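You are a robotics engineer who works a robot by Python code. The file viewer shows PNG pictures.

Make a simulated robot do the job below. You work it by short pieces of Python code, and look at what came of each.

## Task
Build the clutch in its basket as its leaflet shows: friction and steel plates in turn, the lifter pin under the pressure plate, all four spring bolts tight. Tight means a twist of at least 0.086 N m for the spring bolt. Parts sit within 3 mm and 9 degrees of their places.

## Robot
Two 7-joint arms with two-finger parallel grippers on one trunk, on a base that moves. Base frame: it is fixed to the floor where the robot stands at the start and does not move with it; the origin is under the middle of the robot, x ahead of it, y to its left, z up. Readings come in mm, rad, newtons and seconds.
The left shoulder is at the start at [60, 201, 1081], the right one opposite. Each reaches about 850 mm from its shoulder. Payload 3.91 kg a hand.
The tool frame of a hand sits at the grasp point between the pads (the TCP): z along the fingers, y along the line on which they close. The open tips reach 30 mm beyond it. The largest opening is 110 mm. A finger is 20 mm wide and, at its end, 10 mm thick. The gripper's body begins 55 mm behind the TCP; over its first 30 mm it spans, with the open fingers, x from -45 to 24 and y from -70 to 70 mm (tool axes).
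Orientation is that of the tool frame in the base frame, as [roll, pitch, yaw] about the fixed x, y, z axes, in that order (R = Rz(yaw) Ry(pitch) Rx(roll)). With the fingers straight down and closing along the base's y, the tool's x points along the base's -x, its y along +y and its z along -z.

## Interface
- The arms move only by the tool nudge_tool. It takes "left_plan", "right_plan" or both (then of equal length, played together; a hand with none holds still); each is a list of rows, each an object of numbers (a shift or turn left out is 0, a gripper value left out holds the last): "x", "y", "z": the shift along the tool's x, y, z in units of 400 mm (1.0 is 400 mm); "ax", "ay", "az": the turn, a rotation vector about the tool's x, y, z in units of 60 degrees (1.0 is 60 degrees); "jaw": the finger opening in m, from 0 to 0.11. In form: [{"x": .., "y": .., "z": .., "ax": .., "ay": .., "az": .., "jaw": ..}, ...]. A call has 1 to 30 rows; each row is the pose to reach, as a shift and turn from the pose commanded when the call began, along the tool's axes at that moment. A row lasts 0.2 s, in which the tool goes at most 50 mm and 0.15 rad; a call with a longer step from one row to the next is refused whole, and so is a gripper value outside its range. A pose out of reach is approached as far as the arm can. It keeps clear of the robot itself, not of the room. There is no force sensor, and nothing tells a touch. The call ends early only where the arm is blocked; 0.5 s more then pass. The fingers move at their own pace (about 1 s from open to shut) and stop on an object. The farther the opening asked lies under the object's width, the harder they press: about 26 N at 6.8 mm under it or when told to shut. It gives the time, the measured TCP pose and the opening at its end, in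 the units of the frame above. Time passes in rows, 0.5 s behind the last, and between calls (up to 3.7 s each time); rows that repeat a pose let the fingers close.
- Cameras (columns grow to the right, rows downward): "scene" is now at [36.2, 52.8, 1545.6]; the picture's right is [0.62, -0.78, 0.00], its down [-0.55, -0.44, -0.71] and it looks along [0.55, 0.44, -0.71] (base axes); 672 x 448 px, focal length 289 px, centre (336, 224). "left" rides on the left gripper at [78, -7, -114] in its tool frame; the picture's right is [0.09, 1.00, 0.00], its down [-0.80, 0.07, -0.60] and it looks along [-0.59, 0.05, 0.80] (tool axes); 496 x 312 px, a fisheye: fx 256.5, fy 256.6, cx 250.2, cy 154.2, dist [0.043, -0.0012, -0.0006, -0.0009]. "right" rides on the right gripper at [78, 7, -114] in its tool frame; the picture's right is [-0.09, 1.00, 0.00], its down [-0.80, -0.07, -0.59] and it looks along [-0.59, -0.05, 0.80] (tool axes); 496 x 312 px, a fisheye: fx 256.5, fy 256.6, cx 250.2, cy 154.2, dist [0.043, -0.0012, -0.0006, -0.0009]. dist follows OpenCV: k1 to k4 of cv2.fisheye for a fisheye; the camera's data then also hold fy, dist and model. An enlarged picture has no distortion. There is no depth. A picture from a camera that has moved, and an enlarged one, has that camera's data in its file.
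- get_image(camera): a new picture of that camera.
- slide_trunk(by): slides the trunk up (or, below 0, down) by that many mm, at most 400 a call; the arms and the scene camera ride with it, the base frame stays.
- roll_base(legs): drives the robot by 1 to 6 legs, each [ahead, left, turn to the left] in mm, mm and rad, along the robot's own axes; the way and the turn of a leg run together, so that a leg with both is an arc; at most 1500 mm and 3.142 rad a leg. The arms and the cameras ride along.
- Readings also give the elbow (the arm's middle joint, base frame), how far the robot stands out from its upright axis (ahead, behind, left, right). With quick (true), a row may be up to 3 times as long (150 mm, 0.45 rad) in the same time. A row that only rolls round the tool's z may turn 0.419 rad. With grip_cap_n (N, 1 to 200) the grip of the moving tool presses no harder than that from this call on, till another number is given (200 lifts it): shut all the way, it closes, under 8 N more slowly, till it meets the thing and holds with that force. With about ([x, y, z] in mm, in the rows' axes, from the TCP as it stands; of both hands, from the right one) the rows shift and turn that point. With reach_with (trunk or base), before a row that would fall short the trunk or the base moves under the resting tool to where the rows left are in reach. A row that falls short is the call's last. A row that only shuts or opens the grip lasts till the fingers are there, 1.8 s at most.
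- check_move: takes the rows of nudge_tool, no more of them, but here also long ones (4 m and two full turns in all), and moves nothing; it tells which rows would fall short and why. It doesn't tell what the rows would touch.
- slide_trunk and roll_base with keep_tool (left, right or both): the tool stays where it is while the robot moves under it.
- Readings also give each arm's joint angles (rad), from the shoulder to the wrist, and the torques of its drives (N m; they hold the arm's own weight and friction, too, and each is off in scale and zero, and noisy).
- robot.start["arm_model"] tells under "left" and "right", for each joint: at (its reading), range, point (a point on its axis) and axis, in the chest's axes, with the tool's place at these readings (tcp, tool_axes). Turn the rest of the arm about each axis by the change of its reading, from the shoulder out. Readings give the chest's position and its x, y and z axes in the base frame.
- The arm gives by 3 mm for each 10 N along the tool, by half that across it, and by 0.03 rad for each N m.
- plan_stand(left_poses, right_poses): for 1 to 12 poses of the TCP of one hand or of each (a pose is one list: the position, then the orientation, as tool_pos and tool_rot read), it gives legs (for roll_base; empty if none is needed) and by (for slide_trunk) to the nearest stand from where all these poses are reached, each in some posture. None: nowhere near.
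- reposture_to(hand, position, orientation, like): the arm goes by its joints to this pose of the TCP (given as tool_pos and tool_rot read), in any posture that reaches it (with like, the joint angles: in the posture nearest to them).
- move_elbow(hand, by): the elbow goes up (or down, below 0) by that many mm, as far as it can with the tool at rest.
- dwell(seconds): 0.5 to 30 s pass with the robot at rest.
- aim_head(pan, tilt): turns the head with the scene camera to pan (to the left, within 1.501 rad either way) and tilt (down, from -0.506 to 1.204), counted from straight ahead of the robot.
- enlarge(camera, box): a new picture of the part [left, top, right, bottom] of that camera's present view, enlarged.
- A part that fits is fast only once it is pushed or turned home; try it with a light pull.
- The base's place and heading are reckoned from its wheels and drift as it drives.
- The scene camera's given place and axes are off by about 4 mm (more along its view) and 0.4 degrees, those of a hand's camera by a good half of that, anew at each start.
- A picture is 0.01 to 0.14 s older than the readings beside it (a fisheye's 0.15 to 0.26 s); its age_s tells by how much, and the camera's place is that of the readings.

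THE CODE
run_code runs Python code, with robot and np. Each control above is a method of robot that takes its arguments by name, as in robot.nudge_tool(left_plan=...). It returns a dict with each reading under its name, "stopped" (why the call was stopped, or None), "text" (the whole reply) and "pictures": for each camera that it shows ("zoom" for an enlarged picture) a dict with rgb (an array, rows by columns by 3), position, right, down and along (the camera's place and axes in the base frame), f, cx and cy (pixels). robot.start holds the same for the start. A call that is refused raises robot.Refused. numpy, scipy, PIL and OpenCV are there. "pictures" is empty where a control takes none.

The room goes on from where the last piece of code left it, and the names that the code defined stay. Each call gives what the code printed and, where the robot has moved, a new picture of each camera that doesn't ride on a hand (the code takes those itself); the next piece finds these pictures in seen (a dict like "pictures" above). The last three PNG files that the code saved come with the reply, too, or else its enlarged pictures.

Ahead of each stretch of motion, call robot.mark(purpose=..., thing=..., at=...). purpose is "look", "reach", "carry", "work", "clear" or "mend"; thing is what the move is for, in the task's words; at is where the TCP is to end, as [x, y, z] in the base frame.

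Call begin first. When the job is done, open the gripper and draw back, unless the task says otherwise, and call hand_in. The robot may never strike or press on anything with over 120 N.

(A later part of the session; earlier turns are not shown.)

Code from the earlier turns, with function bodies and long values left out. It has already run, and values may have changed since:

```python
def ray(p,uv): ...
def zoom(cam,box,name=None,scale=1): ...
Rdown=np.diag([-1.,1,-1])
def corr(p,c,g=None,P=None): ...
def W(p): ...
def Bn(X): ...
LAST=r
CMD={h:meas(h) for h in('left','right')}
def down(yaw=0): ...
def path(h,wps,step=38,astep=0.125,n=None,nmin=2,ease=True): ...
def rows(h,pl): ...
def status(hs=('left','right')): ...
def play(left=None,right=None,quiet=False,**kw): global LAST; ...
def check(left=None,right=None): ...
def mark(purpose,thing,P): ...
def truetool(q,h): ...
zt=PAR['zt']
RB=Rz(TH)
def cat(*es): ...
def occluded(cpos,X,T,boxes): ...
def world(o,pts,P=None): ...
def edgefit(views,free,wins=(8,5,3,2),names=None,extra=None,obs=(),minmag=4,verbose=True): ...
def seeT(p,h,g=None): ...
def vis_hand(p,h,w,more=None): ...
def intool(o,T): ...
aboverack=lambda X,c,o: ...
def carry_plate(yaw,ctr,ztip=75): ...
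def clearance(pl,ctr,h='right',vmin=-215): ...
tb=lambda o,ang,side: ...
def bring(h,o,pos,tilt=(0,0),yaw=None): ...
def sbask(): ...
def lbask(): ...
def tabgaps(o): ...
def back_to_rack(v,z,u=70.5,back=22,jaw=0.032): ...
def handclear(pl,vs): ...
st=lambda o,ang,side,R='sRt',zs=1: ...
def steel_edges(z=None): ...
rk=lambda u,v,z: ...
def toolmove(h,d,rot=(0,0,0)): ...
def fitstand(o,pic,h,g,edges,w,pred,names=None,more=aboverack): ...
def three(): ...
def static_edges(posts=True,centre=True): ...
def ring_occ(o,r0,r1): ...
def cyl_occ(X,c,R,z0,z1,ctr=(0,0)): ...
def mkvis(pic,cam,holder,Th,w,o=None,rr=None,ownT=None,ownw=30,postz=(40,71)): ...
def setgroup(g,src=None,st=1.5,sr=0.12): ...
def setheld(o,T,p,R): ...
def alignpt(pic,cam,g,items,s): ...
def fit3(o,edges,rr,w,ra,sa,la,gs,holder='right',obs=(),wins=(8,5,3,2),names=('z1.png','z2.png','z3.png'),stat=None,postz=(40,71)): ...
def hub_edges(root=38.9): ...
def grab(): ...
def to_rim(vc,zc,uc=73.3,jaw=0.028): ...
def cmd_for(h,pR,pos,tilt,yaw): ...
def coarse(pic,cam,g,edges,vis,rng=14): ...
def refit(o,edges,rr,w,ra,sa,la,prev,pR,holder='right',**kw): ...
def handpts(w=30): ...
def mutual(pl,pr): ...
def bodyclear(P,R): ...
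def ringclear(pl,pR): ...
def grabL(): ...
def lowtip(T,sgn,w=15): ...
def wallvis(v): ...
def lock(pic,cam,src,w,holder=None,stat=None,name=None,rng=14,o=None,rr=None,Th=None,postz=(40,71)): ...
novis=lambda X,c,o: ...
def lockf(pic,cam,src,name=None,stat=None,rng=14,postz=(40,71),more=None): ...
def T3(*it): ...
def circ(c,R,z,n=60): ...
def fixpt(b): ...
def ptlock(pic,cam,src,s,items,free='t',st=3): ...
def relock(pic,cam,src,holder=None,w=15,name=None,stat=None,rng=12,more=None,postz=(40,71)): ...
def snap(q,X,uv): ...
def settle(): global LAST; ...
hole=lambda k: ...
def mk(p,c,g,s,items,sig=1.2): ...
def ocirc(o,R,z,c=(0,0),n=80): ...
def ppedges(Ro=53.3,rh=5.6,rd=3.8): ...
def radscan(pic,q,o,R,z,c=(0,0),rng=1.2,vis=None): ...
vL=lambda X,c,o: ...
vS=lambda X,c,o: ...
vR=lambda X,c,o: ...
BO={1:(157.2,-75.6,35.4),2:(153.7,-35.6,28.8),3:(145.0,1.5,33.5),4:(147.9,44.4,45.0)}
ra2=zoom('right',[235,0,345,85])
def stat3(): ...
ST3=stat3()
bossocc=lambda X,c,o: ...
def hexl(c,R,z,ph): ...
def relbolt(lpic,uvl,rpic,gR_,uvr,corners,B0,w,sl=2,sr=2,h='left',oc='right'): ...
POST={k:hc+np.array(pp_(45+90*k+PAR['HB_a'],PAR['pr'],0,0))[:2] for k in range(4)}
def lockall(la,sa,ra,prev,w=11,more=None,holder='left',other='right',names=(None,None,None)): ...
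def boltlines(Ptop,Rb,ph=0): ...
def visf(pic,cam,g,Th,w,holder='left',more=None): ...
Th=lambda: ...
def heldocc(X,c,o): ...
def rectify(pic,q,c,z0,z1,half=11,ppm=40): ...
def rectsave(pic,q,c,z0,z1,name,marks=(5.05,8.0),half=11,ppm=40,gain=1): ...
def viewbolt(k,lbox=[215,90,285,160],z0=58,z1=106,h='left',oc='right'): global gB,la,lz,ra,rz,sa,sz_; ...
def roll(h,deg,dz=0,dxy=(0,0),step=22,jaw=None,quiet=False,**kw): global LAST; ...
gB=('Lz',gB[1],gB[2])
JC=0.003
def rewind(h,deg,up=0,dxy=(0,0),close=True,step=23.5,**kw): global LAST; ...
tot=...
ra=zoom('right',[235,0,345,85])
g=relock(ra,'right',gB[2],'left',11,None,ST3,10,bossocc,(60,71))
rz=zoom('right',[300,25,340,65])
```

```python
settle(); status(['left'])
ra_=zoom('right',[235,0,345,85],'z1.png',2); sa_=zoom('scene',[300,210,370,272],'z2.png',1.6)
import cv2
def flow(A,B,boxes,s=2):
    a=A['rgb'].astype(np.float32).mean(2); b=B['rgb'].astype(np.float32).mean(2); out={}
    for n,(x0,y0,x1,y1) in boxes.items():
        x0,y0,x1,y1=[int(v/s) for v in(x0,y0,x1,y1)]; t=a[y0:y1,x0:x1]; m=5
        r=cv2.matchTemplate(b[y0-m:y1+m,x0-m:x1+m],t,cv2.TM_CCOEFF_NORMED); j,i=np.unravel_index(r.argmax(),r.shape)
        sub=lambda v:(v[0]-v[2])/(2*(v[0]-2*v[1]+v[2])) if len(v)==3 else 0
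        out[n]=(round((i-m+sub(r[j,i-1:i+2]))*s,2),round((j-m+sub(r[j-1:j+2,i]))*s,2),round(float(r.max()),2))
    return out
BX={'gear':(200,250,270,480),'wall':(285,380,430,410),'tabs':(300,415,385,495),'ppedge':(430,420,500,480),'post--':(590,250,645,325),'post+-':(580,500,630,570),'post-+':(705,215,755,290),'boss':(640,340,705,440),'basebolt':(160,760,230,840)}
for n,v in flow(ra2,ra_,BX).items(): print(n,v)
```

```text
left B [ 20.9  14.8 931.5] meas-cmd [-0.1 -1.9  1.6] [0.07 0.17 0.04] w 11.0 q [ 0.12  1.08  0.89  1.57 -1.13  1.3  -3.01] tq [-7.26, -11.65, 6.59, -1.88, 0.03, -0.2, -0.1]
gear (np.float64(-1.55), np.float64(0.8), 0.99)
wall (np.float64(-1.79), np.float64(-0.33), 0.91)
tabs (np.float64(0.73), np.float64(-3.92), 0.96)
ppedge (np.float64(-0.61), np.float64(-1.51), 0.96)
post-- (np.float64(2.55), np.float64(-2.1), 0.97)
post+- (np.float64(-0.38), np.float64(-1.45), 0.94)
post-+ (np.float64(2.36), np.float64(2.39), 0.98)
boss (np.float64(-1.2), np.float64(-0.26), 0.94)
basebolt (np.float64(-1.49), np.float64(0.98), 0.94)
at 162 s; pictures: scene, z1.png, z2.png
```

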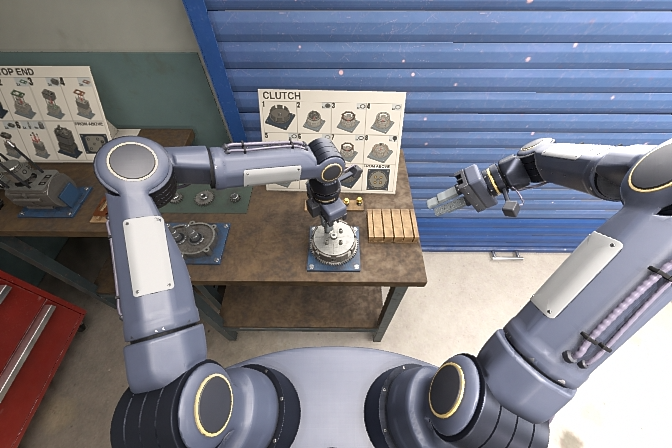

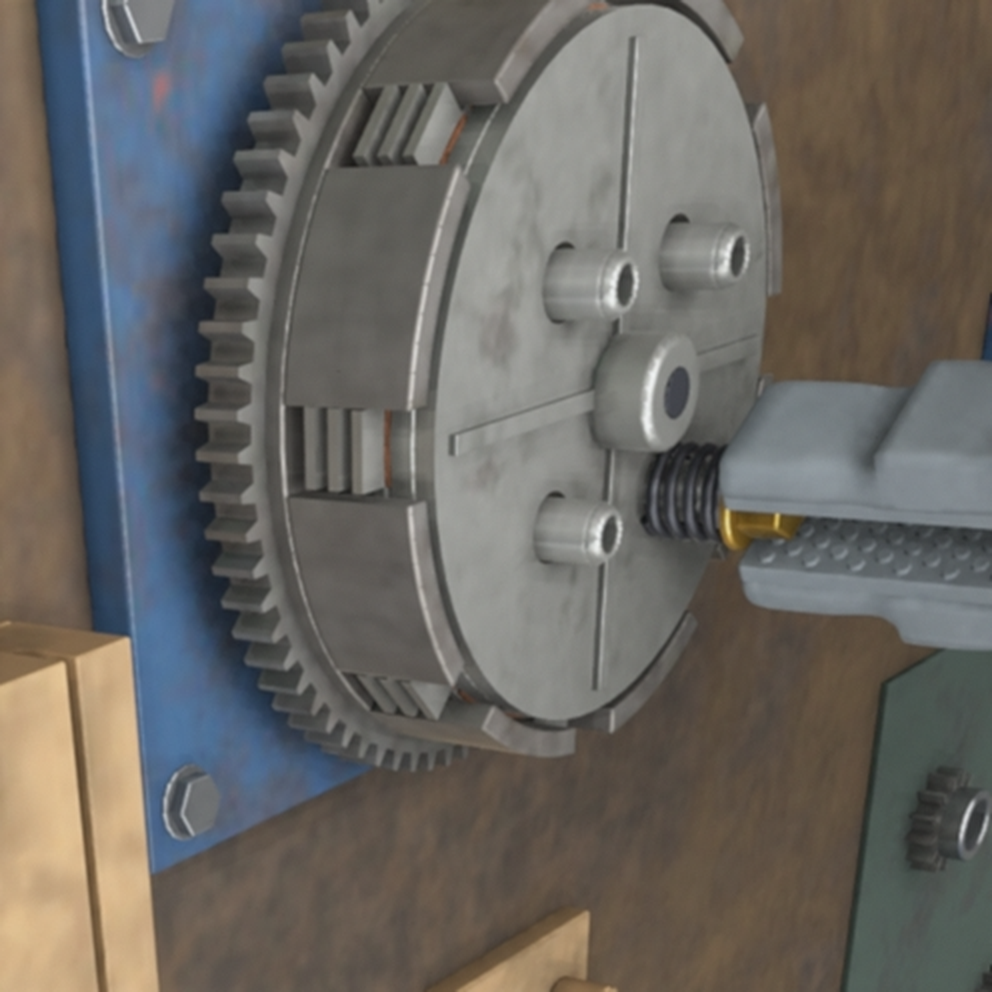

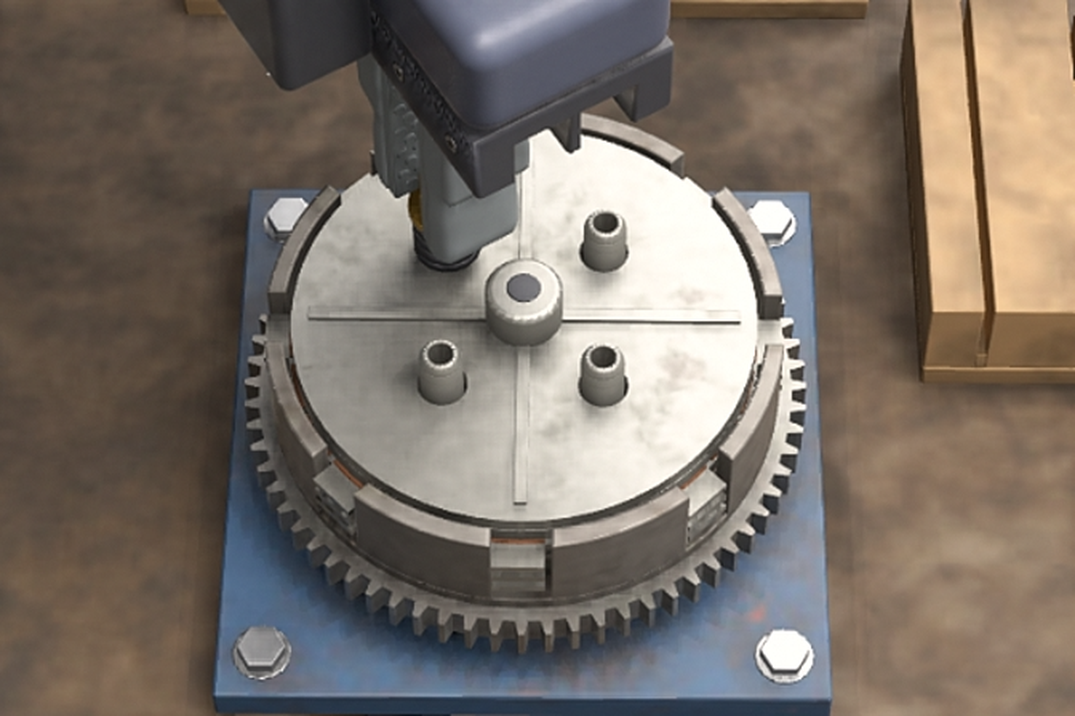

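```python
rewind('left',360,up=0.5)
tot=0
for a in(15,15,15,23,23,23,23,23):
    if not roll('left',a,a/360*0.6,step=23): break
    tot+=a
    if LAST['left_grip_width']>11.35 or LAST['left_joint torques'][6]<-0.22: break
print('turned',tot); settle(); status(['left'])
lz=zoom('left',[215,90,285,160],'z1.png',2)
ra_=zoom('right',[235,0,345,85],'z2.png',2)
for n,v in flow(ra2,ra_,BX).items(): print(n,[float(x) for x in v])
```

```text
t 166.8 rows 19
left B [ 21.1  14.3 929.7] meas-cmd [ 0.2 -2.4 -0.7] [-0.06 -0.26  0.33] w 11.0 q [-0.64  0.87 -0.3   1.57 -0.13  0.86  2.64] tq [-6.98, -11.37, 1.39, -3.89, 0.11, 0.26, -0.01]
t 167.4 rows 1
left B [ 20.5  13.9 930. ] meas-cmd [-0.4 -2.7 -0.3] [ 0.07 -0.13  0.2 ] w 11.0 q [-0.6   0.87 -0.24  1.57 -0.19  0.87  2.42] tq [-5.66, -11.85, 1.56, -5.28, -0.07, 0.45, -0.24]
turned 15
left B [ 20.6  13.9 929.9] meas-cmd [-0.3 -2.8 -0.4] [-0.   -0.09  0.08] w 11.0 q [-0.6   0.87 -0.24  1.57 -0.19  0.87  2.42] tq [-6.03, -11.95, 0.97, -5.37, -0.11, 0.35, -0.09]
gear [-0.08, 0.17, 1.0]
wall [-0.1, -1.62, 0.91]
tabs [2.38, -5.46, 0.97]
ppedge [1.0, -3.9, 0.94]
post-- [3.58, -5.72, 0.97]
post+- [1.8, -4.1, 0.96]
post-+ [2.78, -0.26, 0.93]
boss [0.3, -4.1, 0.93]
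basebolt [-0.06, 0.1, 0.99]
at 168 s; pictures: scene, z1.png, z2.png
```

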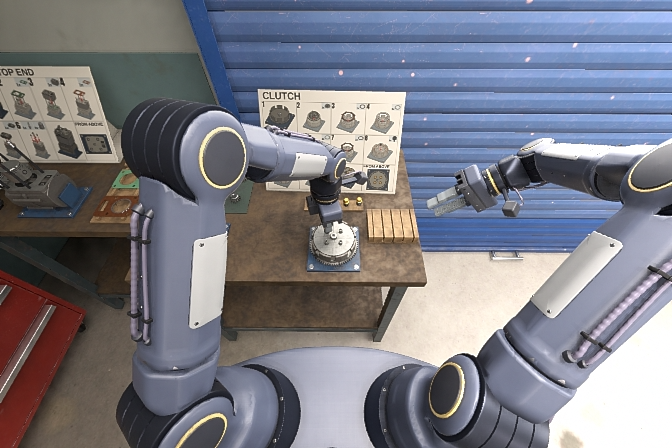

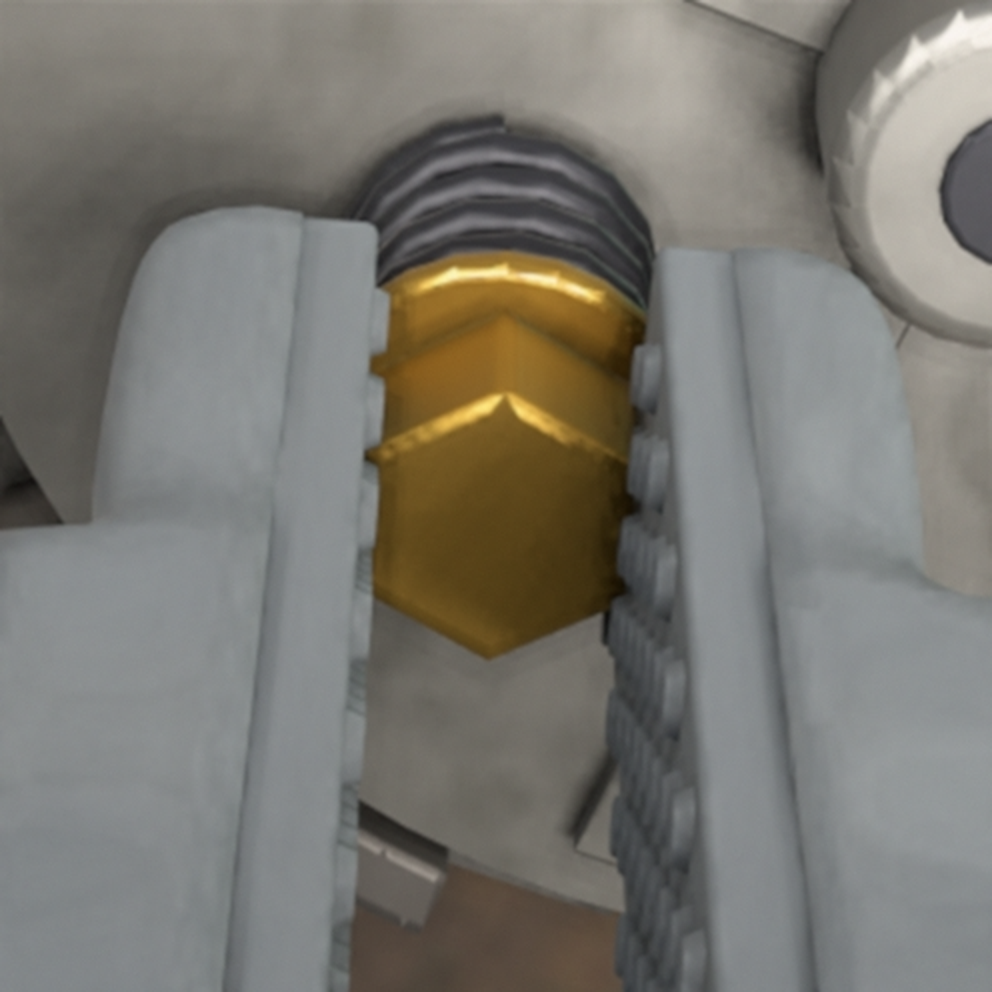

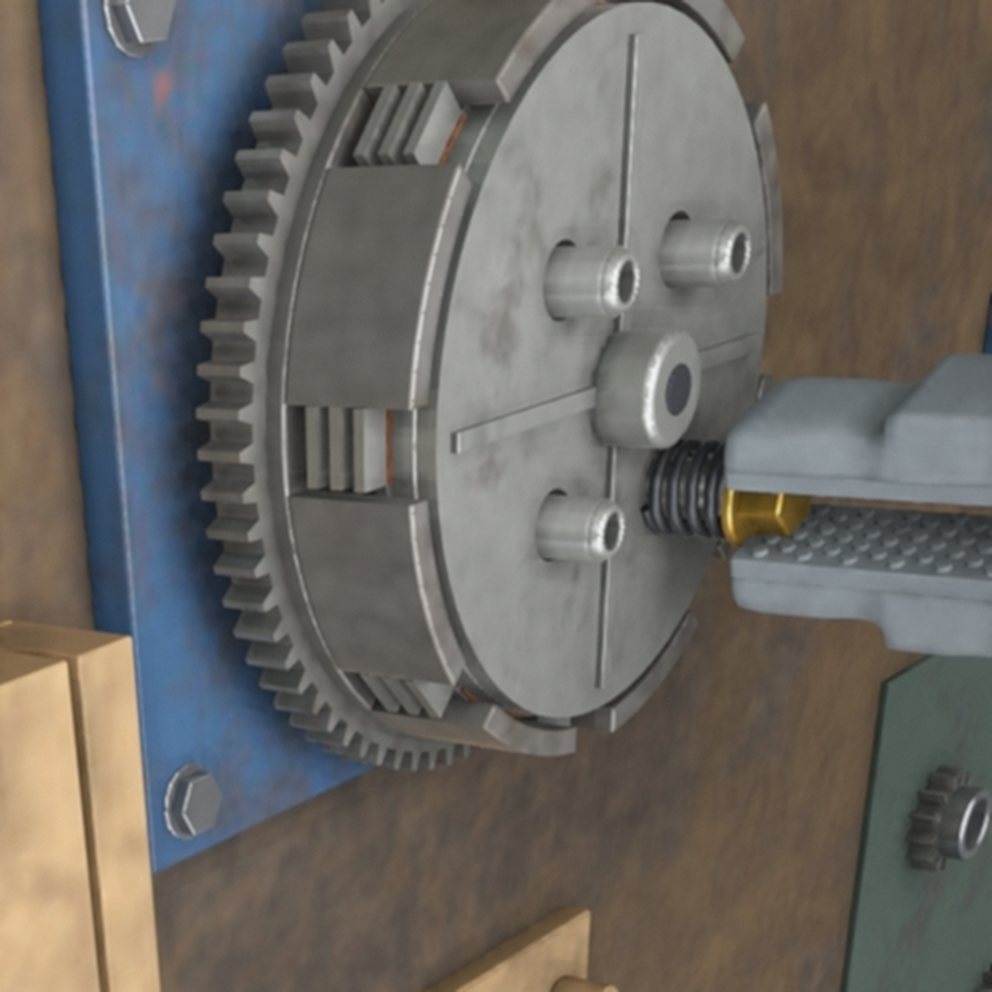

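```python
def hexlag(show=None):
    """turn of the hexagon in the fingers, from the hand camera (degrees, + = the bolt lags a clockwise turn)"""
    z=zoom('left',[215,90,285,160],show,2); return z
log=[]
for a in(15,15,15,23,23,23):
    if not roll('left',a,a/360*0.6,step=23): break
    tot+=a; log.append(hexlag())
    if LAST['left_grip_width']>11.35 or LAST['left_joint torques'][6]<-0.3: break
print('turned',tot); settle(); status(['left'])
lz=zoom('left',[215,90,285,160],'z1.png',2)
ra_=zoom('right',[235,0,345,85],'z2.png',2)
for n,v in flow(ra2,ra_,BX).items(): print(n,[float(x) for x in v])
```

```text
t 168.5 rows 1
left B [ 19.5  13.5 931.1] meas-cmd [-1.5 -3.2  0.8] [0.08 0.12 0.42] w 11.0 q [-0.56  0.86 -0.18  1.57 -0.24  0.88  2.2 ] tq [-5.71, -12.35, 1.49, -5.13, -0.3, 0.27, -0.23]
t 169.2 rows 1
left B [ 19.2  13.5 931.1] meas-cmd [-1.7 -3.2  0.8] [0.22 0.02 0.18] w 11.1 q [-0.52  0.86 -0.12  1.57 -0.3   0.89  1.98] tq [-5.75, -11.06, 2.12, -4.92, -0.21, 0.12, -0.25]
t 169.8 rows 1
left B [ 18.8  15.6 929.9] meas-cmd [-2.1 -1.1 -0.4] [-0.29  0.17  0.45] w 11.1 q [-0.48  0.85 -0.06  1.58 -0.35  0.89  1.76] tq [-6.44, -11.56, 1.59, -5.04, -0.35, 0.54, -0.32]
turned 60
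left B [ 18.7  15.4 930. ] meas-cmd [-2.2 -1.3 -0.3] [-0.04 -0.09  0.16] w 11.1 q [-0.48  0.85 -0.06  1.58 -0.35  0.89  1.75] tq [-5.81, -12.19, 2.06, -4.96, -0.21, 0.22, -0.18]
gear [0.1, 0.06, 1.0]
wall [0.06, -1.52, 0.92]
tabs [3.81, -4.79, 0.98]
ppedge [2.15, -2.63, 0.97]
post-- [5.11, -4.49, 0.95]
post+- [2.32, -2.34, 0.94]
post-+ [3.69, 0.4, 0.97]
boss [0.85, -2.31, 0.92]
basebolt [0.11, 0.03, 0.99]
at 170 s; pictures: scene, z1.png, z2.png
```

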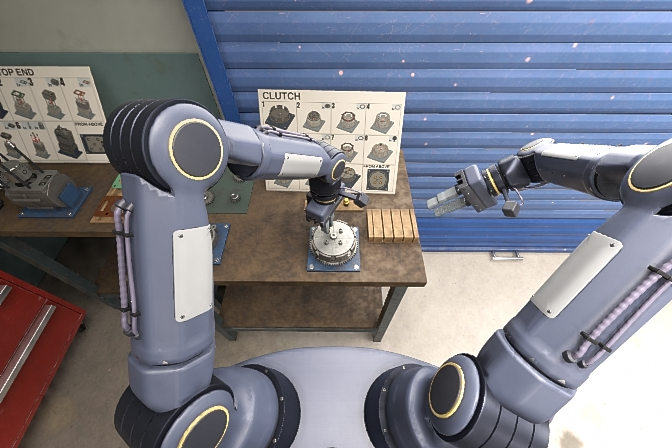

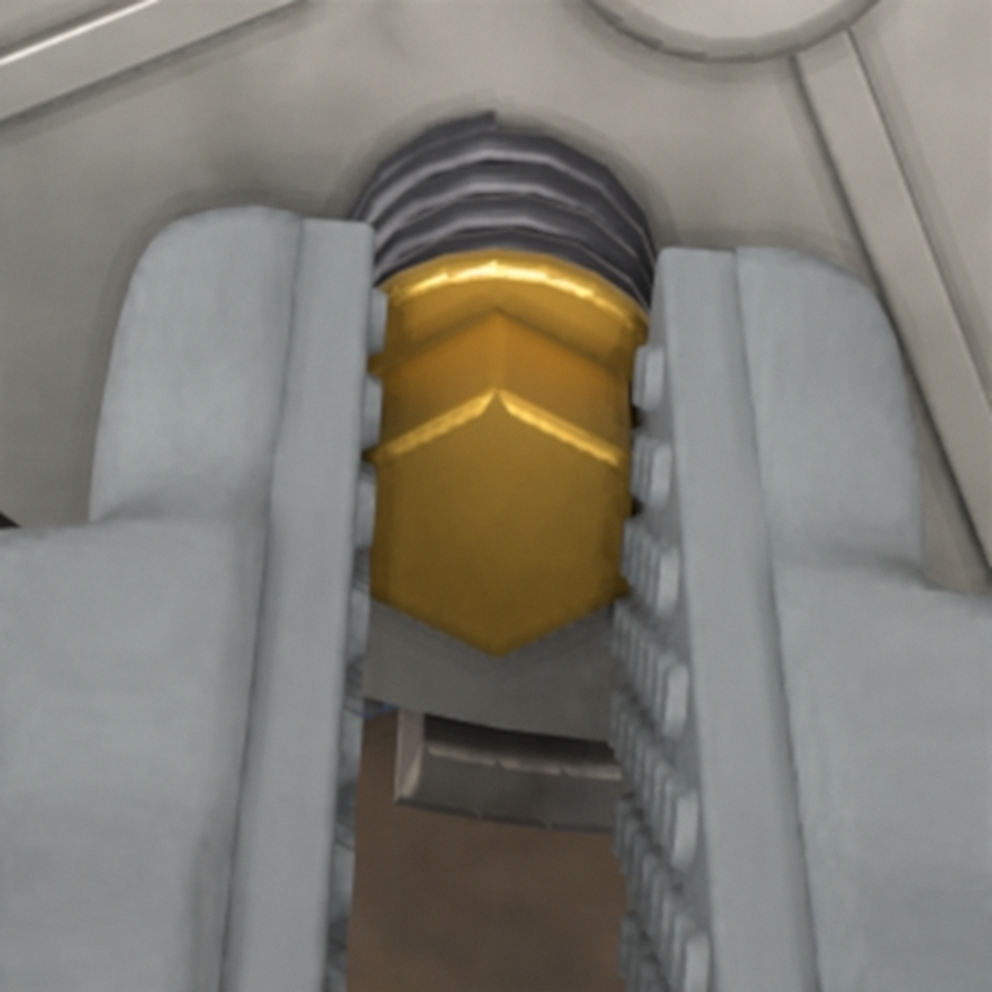

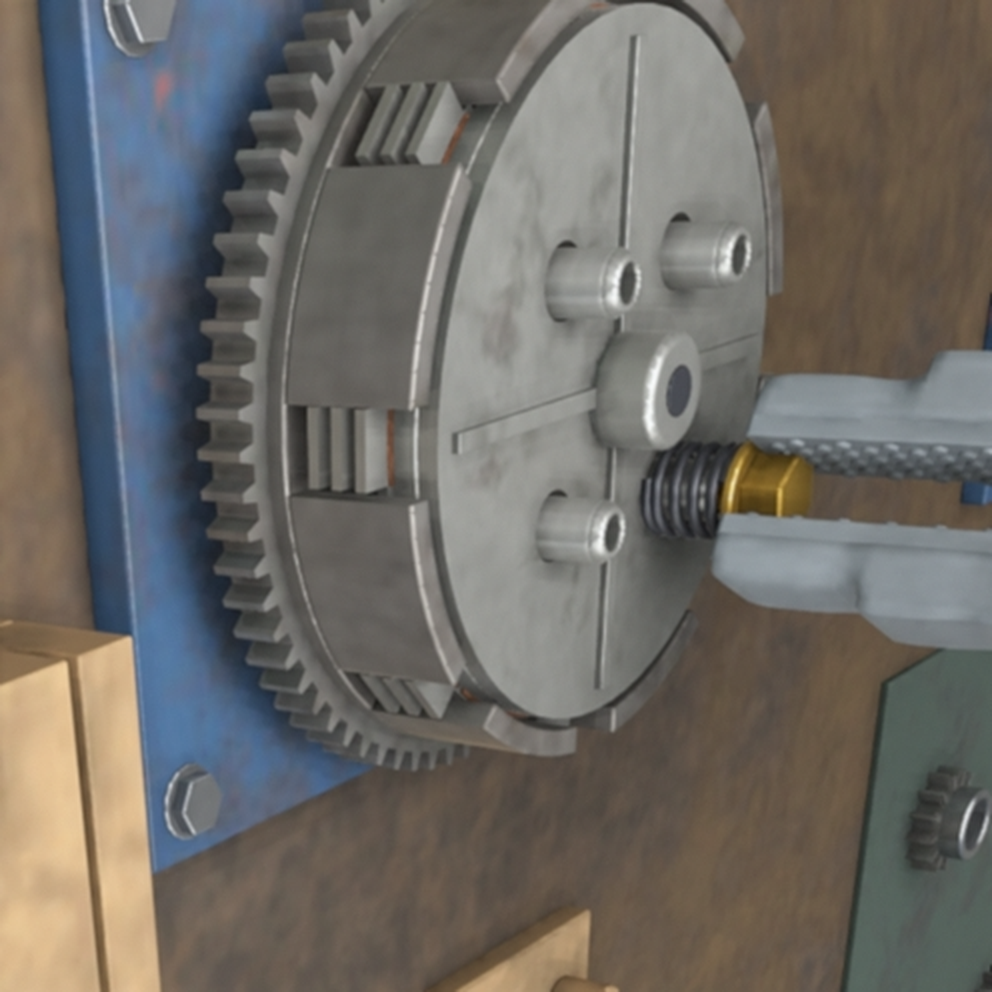

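```python
for a in(15,15,15,15):
    if not roll('left',a,0,step=23): break
    tot+=a; log.append(hexlag())
    if LAST['left_grip_width']>11.35 or LAST['left_joint torques'][6]<-0.42: break
print('turned',tot)
lz=zoom('left',[215,90,285,160],'z1.png',2)
ra_=zoom('right',[235,0,345,85],'z2.png',2)
for n,v in flow(ra2,ra_,BX).items(): print(n,[float(x) for x in v])
```

```text
t 170.8 rows 1
left B [ 19.1  16.  930.3] meas-cmd [-1.8 -0.7  0. ] [-0.21 -0.03  0.32] w 12.4 q [-0.42  0.85  0.02  1.58 -0.42  0.91  1.54] tq [-6.01, -11.2, 2.31, -4.24, -0.21, 0.5, -0.26]
turned 75
gear [0.65, 0.79, 0.99]
wall [0.45, -0.62, 0.9]
tabs [3.74, -4.33, 0.98]
ppedge [2.18, -2.15, 0.98]
post-- [5.11, -3.86, 0.95]
post+- [2.37, -1.77, 0.94]
post-+ [3.8, 1.39, 0.98]
boss [1.08, -2.89, 0.92]
basebolt [0.53, 0.65, 0.94]
at 171 s; pictures: scene, z1.png, z2.png
```

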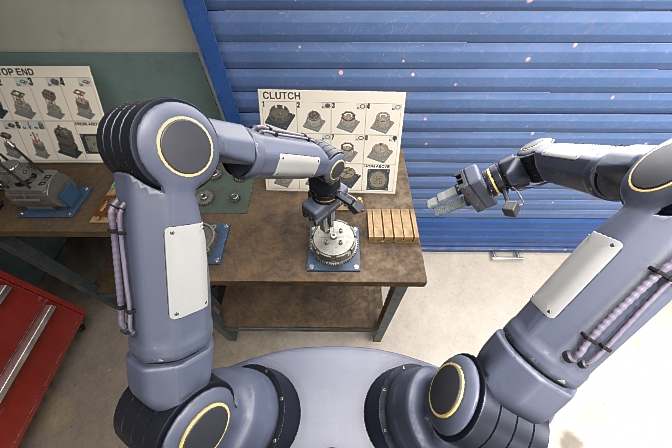

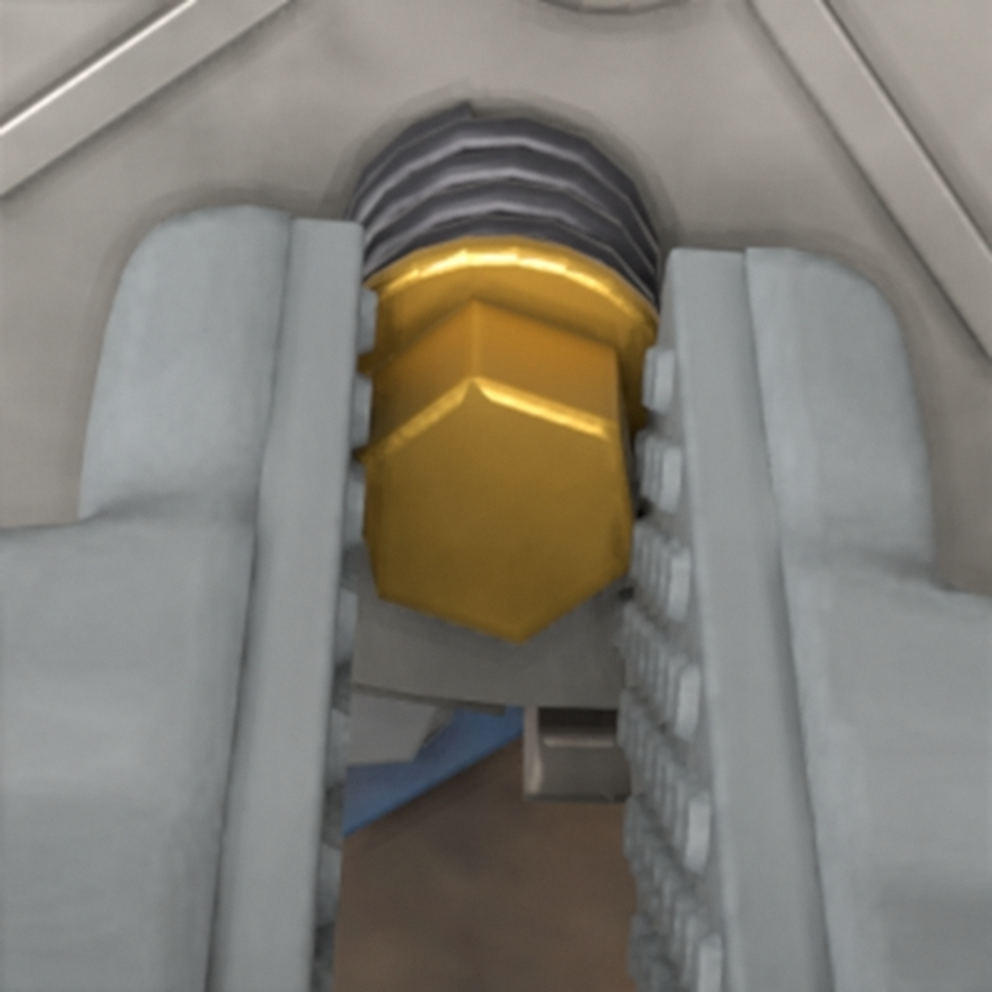

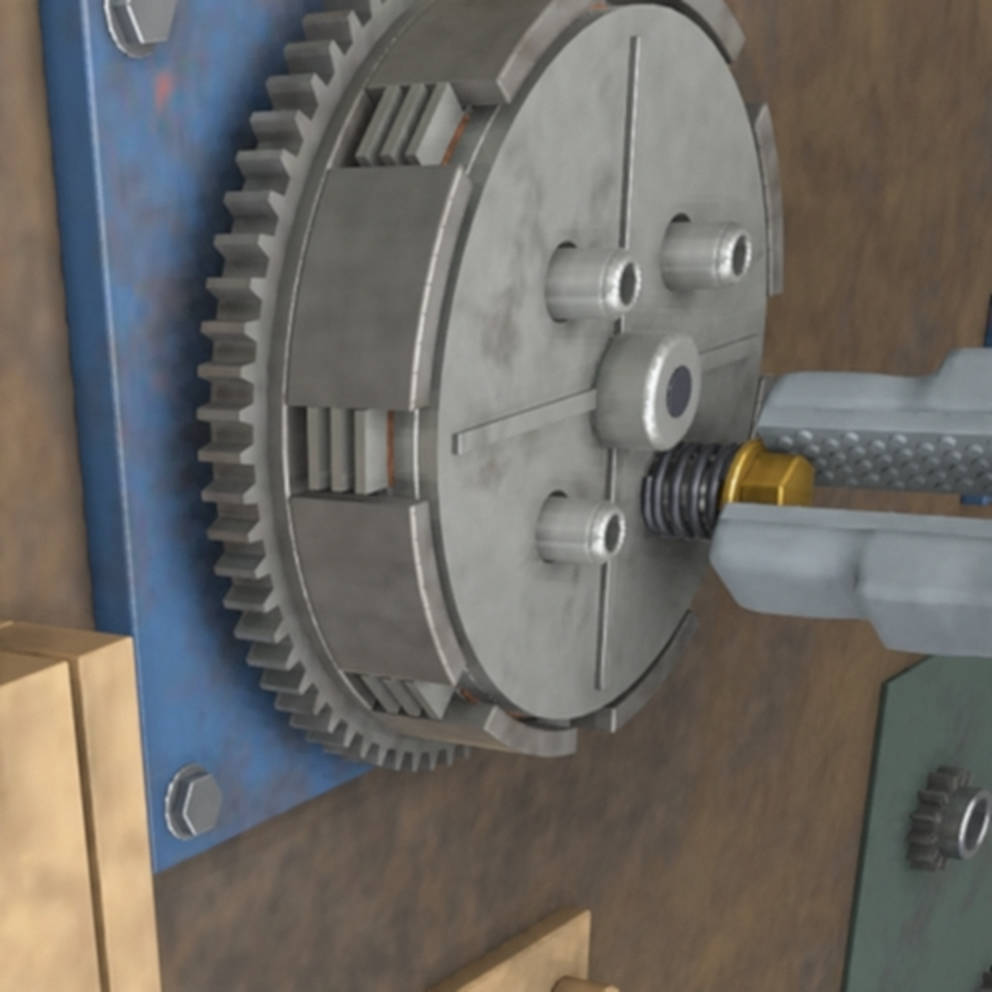

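```python
PLACED=[0]
def tobolt(k,off=(-3.6,1.0,1.5),lift=16):
    P0,R0=CMD['left']; M=RB.T@R0@Rdown.T; y0=np.degrees(np.arctan2(M[1,0],M[0,0])); b0=Bn(P0)
    mark('clear','spring bolt',P0+[0,0,lift])
    play(left=[(P0,R0,0.021)],quiet=True)
    u,v,ph=BO[k]; psi=ph+60
    Pt=W((u-off[0],v-off[1],zt+41+30-off[2])); mix=lambda f:(b0[0]+(u-b0[0])*f,b0[1]+(v-b0[1])*f)
    pl=path('left',[(P0+[0,0,lift],R0,0.021),(W((*mix(0.25),zt+134)),down(y0+(psi-y0)*0.3),0.021),(W((*mix(0.8),zt+112)),down(y0+(psi-y0)*0.85),0.021),(Pt,down(psi),0.021)],step=30,astep=0.14)
    print('yaw',round(y0),[np.round(Bn(p[0])-[0,0,zt+30]).tolist() for p in pl]); check(left=pl)
    mark('reach','spring bolt',W((u,v,zt+57)))
    play(left=pl); settle()
tobolt(3)
la=zoom('left',[200,45,330,175],'z1.png',2); ra=zoom('right',[235,0,345,85],'z3.png',2); rz=zoom('right',[280,90,315,125],'z2.png',2)
```

```text
yaw 47 [[21.0, 17.0, 89.0], [24.0, 16.0, 98.0], [42.0, 14.0, 103.0], [61.0, 12.0, 103.0], [80.0, 10.0, 100.0], [100.0, 7.0, 93.0], [118.0, 5.0, 83.0], [133.0, 3.0, 68.0], [144.0, 1.0, 49.0], [149.0, 1.0, 40.0]]
left 10 every row is in reach
t 174.2 rows 10 chest [69.7, 412.1, 1080.9]
left B [148.8   0.9 891.2] meas-cmd [ 0.2  0.4 -0.7] [ 0.16  0.16 -0.11] w 21.2 q [-0.41  1.23 -0.15  0.92 -0.21  1.13  2.07] tq [-8.04, -16.17, 1.1, -6.27, -0.07, 0.09, -0.1]
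at 175 s; pictures: scene, z1.png, z3.png, z2.png
```

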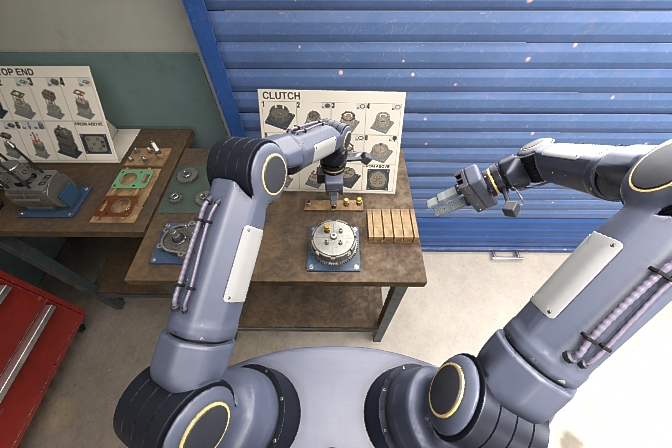

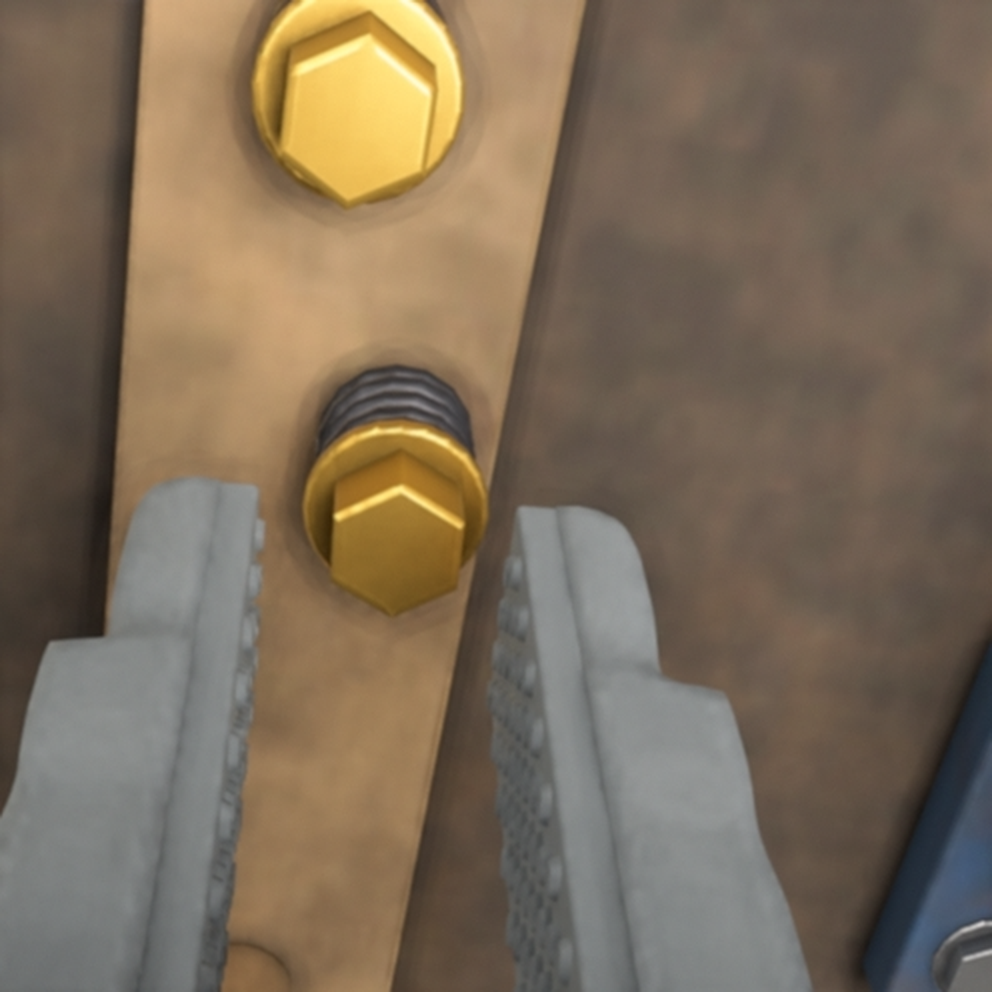

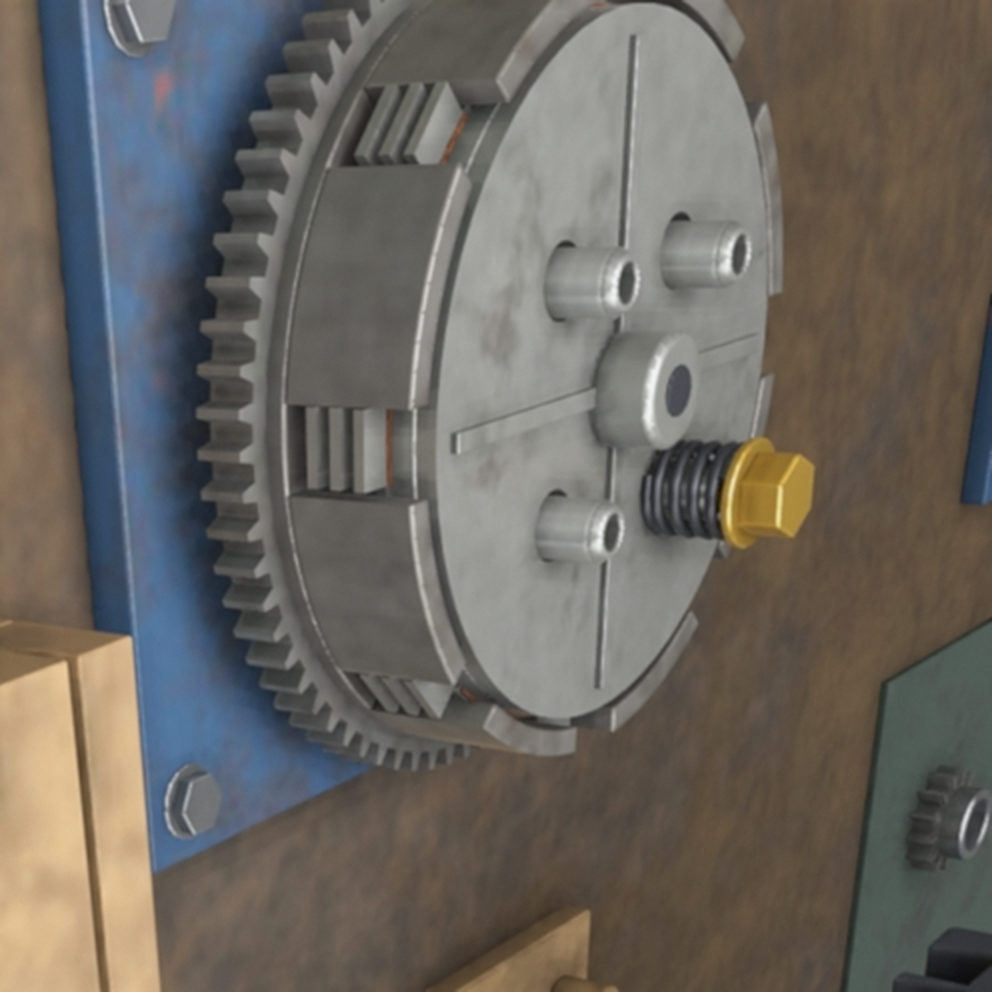

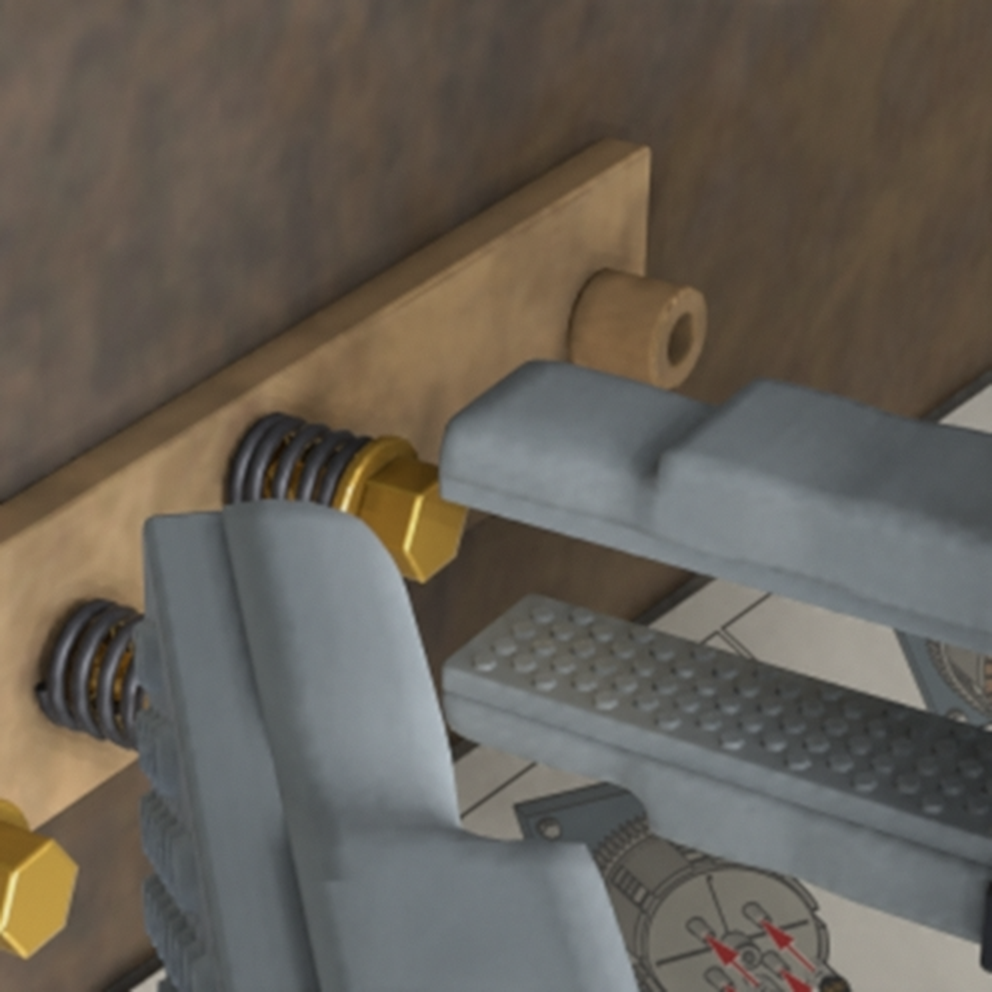

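```python
def placedocc(X,c,o):
    ok=bossocc(X,c,o)
    for j in PLACED: ok&=~cyl_occ(X,c,9.5,60.5,87,POST[j])
    return ok
def hexin(pic,g,vs,zt_):
    q=corr(pic,'left',g); T=truetool(q,'left'); X=[]
    for v in vs:
        o,d=ray(q,np.array(v)/2); s=(zt_-(o-T[0])@T[1][:,2])/(d@T[1][:,2]); X.append(T[1].T@(o+d*s-T[0]))
    X=np.array(X); d=X-X.mean(0); return X.mean(0),np.degrees(np.angle(np.exp(6j*np.arctan2(d[:,1],d[:,0])).sum()))/6
gR=lockf(ra,'right',gB[2],stat=ST3,postz=(60,71),more=placedocc)
vs=[(401,486),(463,526),(457,586),(393,617),(332,582),(335,521)]
p,g=relbolt(la,np.mean(vs,0),rz,gR,(437,526),[((1,-1),(445,663)),((1,1),(444,497))],(*BO[3][:2],33),21.2)
c,a=hexin(la,g,vs,p[2]); print(c,a)
def grip(p,a):
    Pg,Rg=toolmove('left',(p[0],p[1],p[2]-24.7),(0,0,a))
    pl=[(Pg+[0,0,8],Rg,0.021),(Pg+[0,0,2.5],Rg,0.021),(Pg,Rg,0.021),(Pg,Rg,JC)]
    mark('reach','spring bolt',Pg); play(left=pl)
if np.hypot(p[0],p[1])<3 and 35<p[2]<42: grip(p,a)
lz=zoom('left',[215,90,285,160],'z1.png',2); rz=zoom('right',[280,90,315,125],'z2.png',2)
```

```text
K55x/None n=275 med=0.47px

K56x 1 rms 1.75 max 2.2 at 0
K55x 3 rms 1.59 max 2.5 at 0
tool [146.55   3.01  69.93] bolt [144.99   2.17  33.2 ] in tool [ 0.91  1.55 36.72]
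[ 0.566  1.695 36.721] -2.3494297695997113
t 176.2 rows 4 chest [69.7, 412.2, 1080.9]
left B [148.   -0.7 879.7] meas-cmd [ 0.8 -0.2 -0.2] [-0.08  0.26  0.  ] w 11.1 q [-0.41  1.24 -0.16  0.93 -0.19  1.1   2.11] tq [-8.53, -15.41, 1.17, -6.06, -0.05, 0.04, -0.02]
at 176 s; pictures: scene, z1.png, z2.png
```

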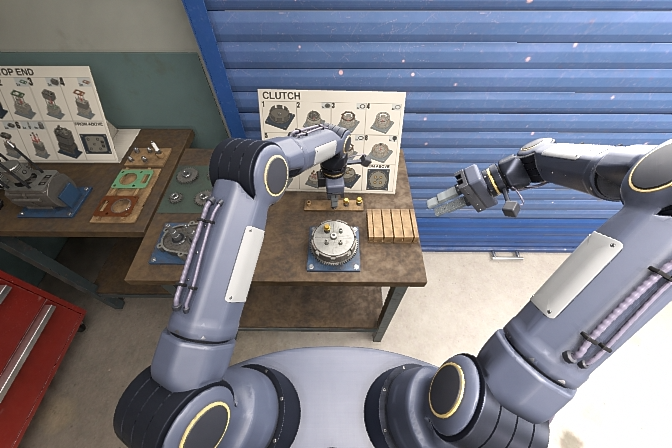

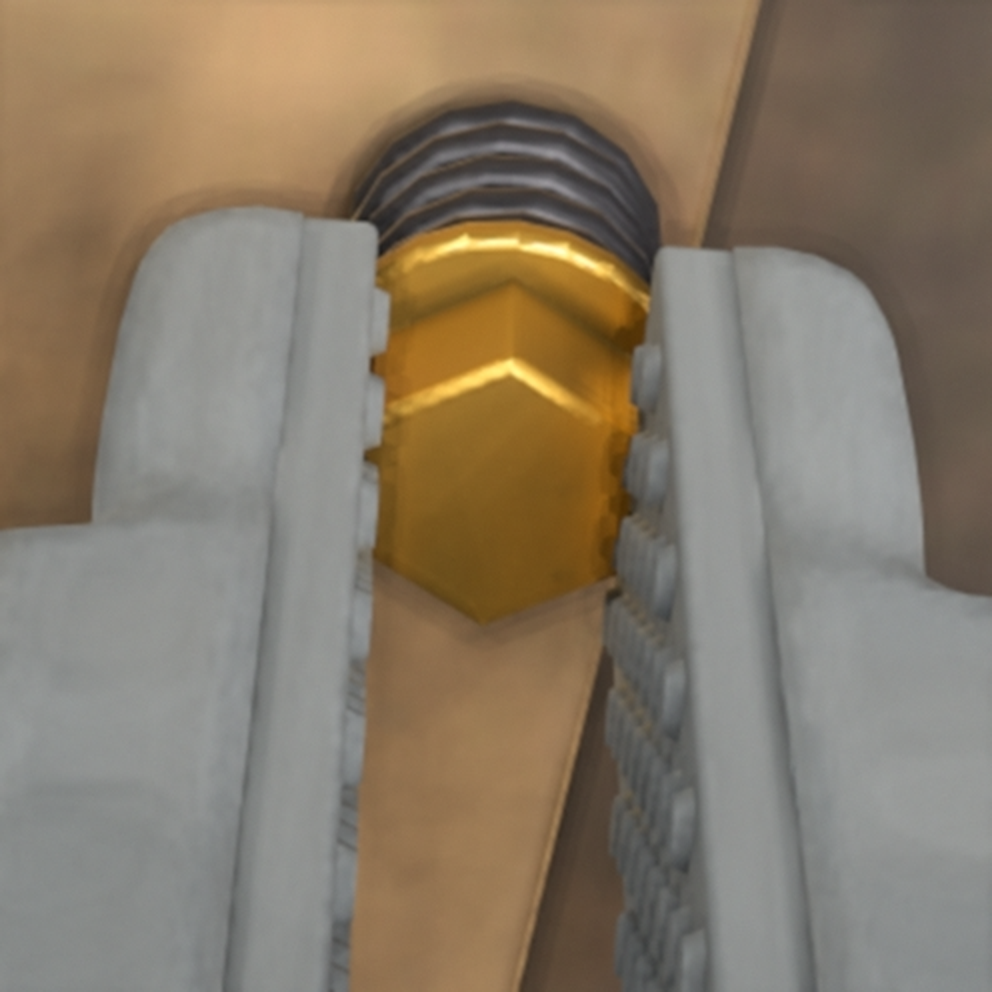

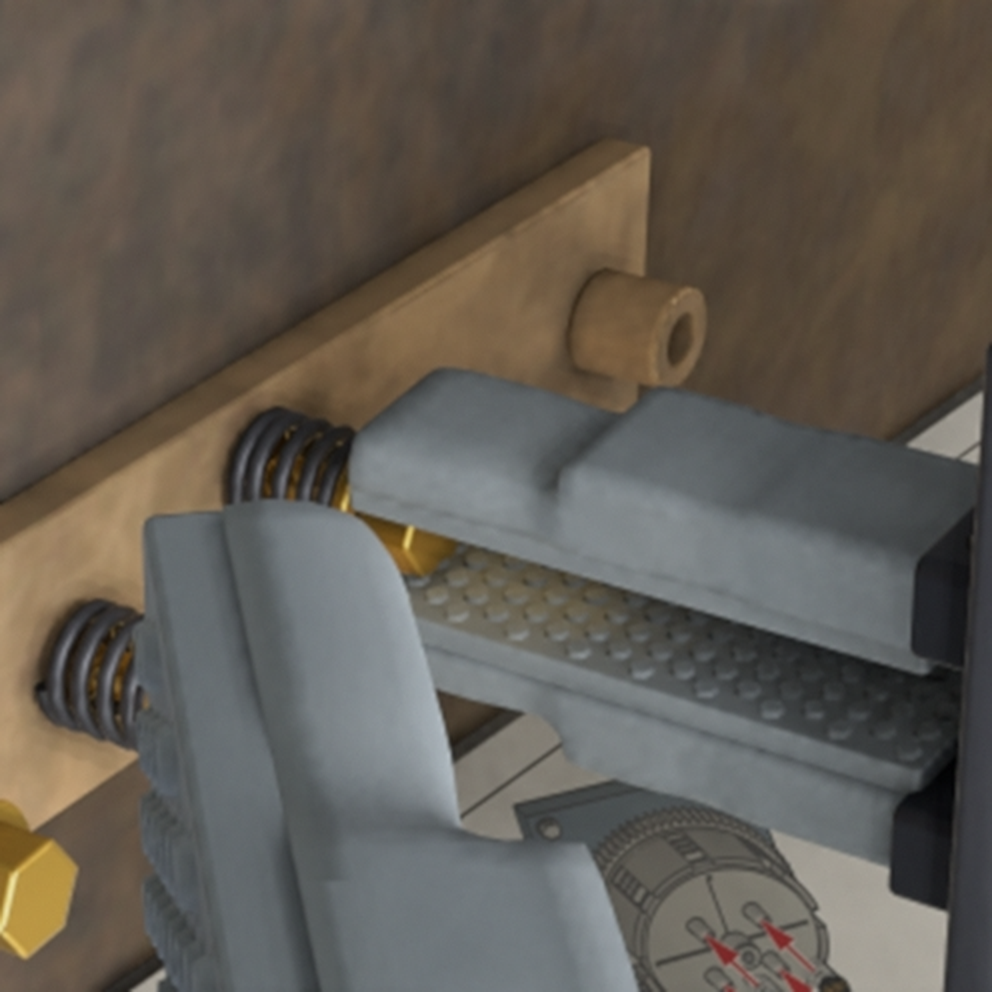

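```python
def topost(k,yaw=130,off=(-2.8,2.2,0.0),ztool=126.5):
    P0,R0=CMD['left']; M=RB.T@R0@Rdown.T; y0=np.degrees(np.arctan2(M[1,0],M[0,0])); b0=Bn(P0); pk=POST[k]
    Pt=W((pk[0]-off[0],pk[1]-off[1],zt+ztool-off[2])); e=Bn(Pt); mix=lambda f:(b0[0]+(e[0]-b0[0])*f,b0[1]+(e[1]-b0[1])*f)
    pl=path('left',[(P0+[0,0,22],R0),(W((*mix(0.15),zt+115)),down(y0+(yaw-y0)*0.2)),(W((*mix(0.55),zt+146)),down(y0+(yaw-y0)*0.65)),(W((*mix(0.93),zt+144)),down(yaw)),(Pt,down(yaw))],step=28)
    print([np.round(Bn(p[0])-[0,0,zt+30]).tolist() for p in pl]); t=robot.check_move(left_plan=rows('left',pl))['text']; print(t)
    if 'every row' not in t: return False
    mark('carry','spring bolt',W((pk[0],pk[1],zt+112)))
    play(left=pl); settle(); return True
POST={0:np.array([18.6,18.1]),1:np.array([-17.9,18.7]),2:np.array([-18.5,-17.8]),3:np.array([18.0,-18.4])}
if topost(2):
    gB=('Lz',gB[1],gR); viewbolt(2,z0=55,z1=103)
```

```text
[[147.0, -1.0, 37.0], [146.0, -1.0, 57.0], [129.0, -3.0, 79.0], [109.0, -5.0, 96.0], [84.0, -8.0, 110.0], [58.0, -11.0, 116.0], [29.0, -15.0, 116.0], [2.0, -18.0, 115.0], [-11.0, -19.0, 107.0], [-16.0, -20.0, 96.0]]
every row is in reach
t 178.7 rows 10 chest [69.3, 411.9, 1081.2]
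left B [-18.9 -19.8 950.8] meas-cmd [-3.2  0.2  1.9] [-0.12  0.32 -0.17] w 11.1 q [-0.81  0.85 -0.38  1.63 -0.02  0.88  2.8 ] tq [-5.17, -11.55, 0.46, -5.74, -0.08, 0.15, -0.1]
K57x/None n=248 med=0.47px

K58x/None n=203 med=0.44px

K59x/None n=226 med=0.46px

left [0.71  0.705]
scene [-0.017 -1.   ]
right [ 0.992 -0.129]
tool [-18.52 -18.2  128.11] tip over post [-0.36 -0.47] tilt [-0.43 -0.09]
at 179 s; pictures: scene, z1.png, z2.png, z3.png
```

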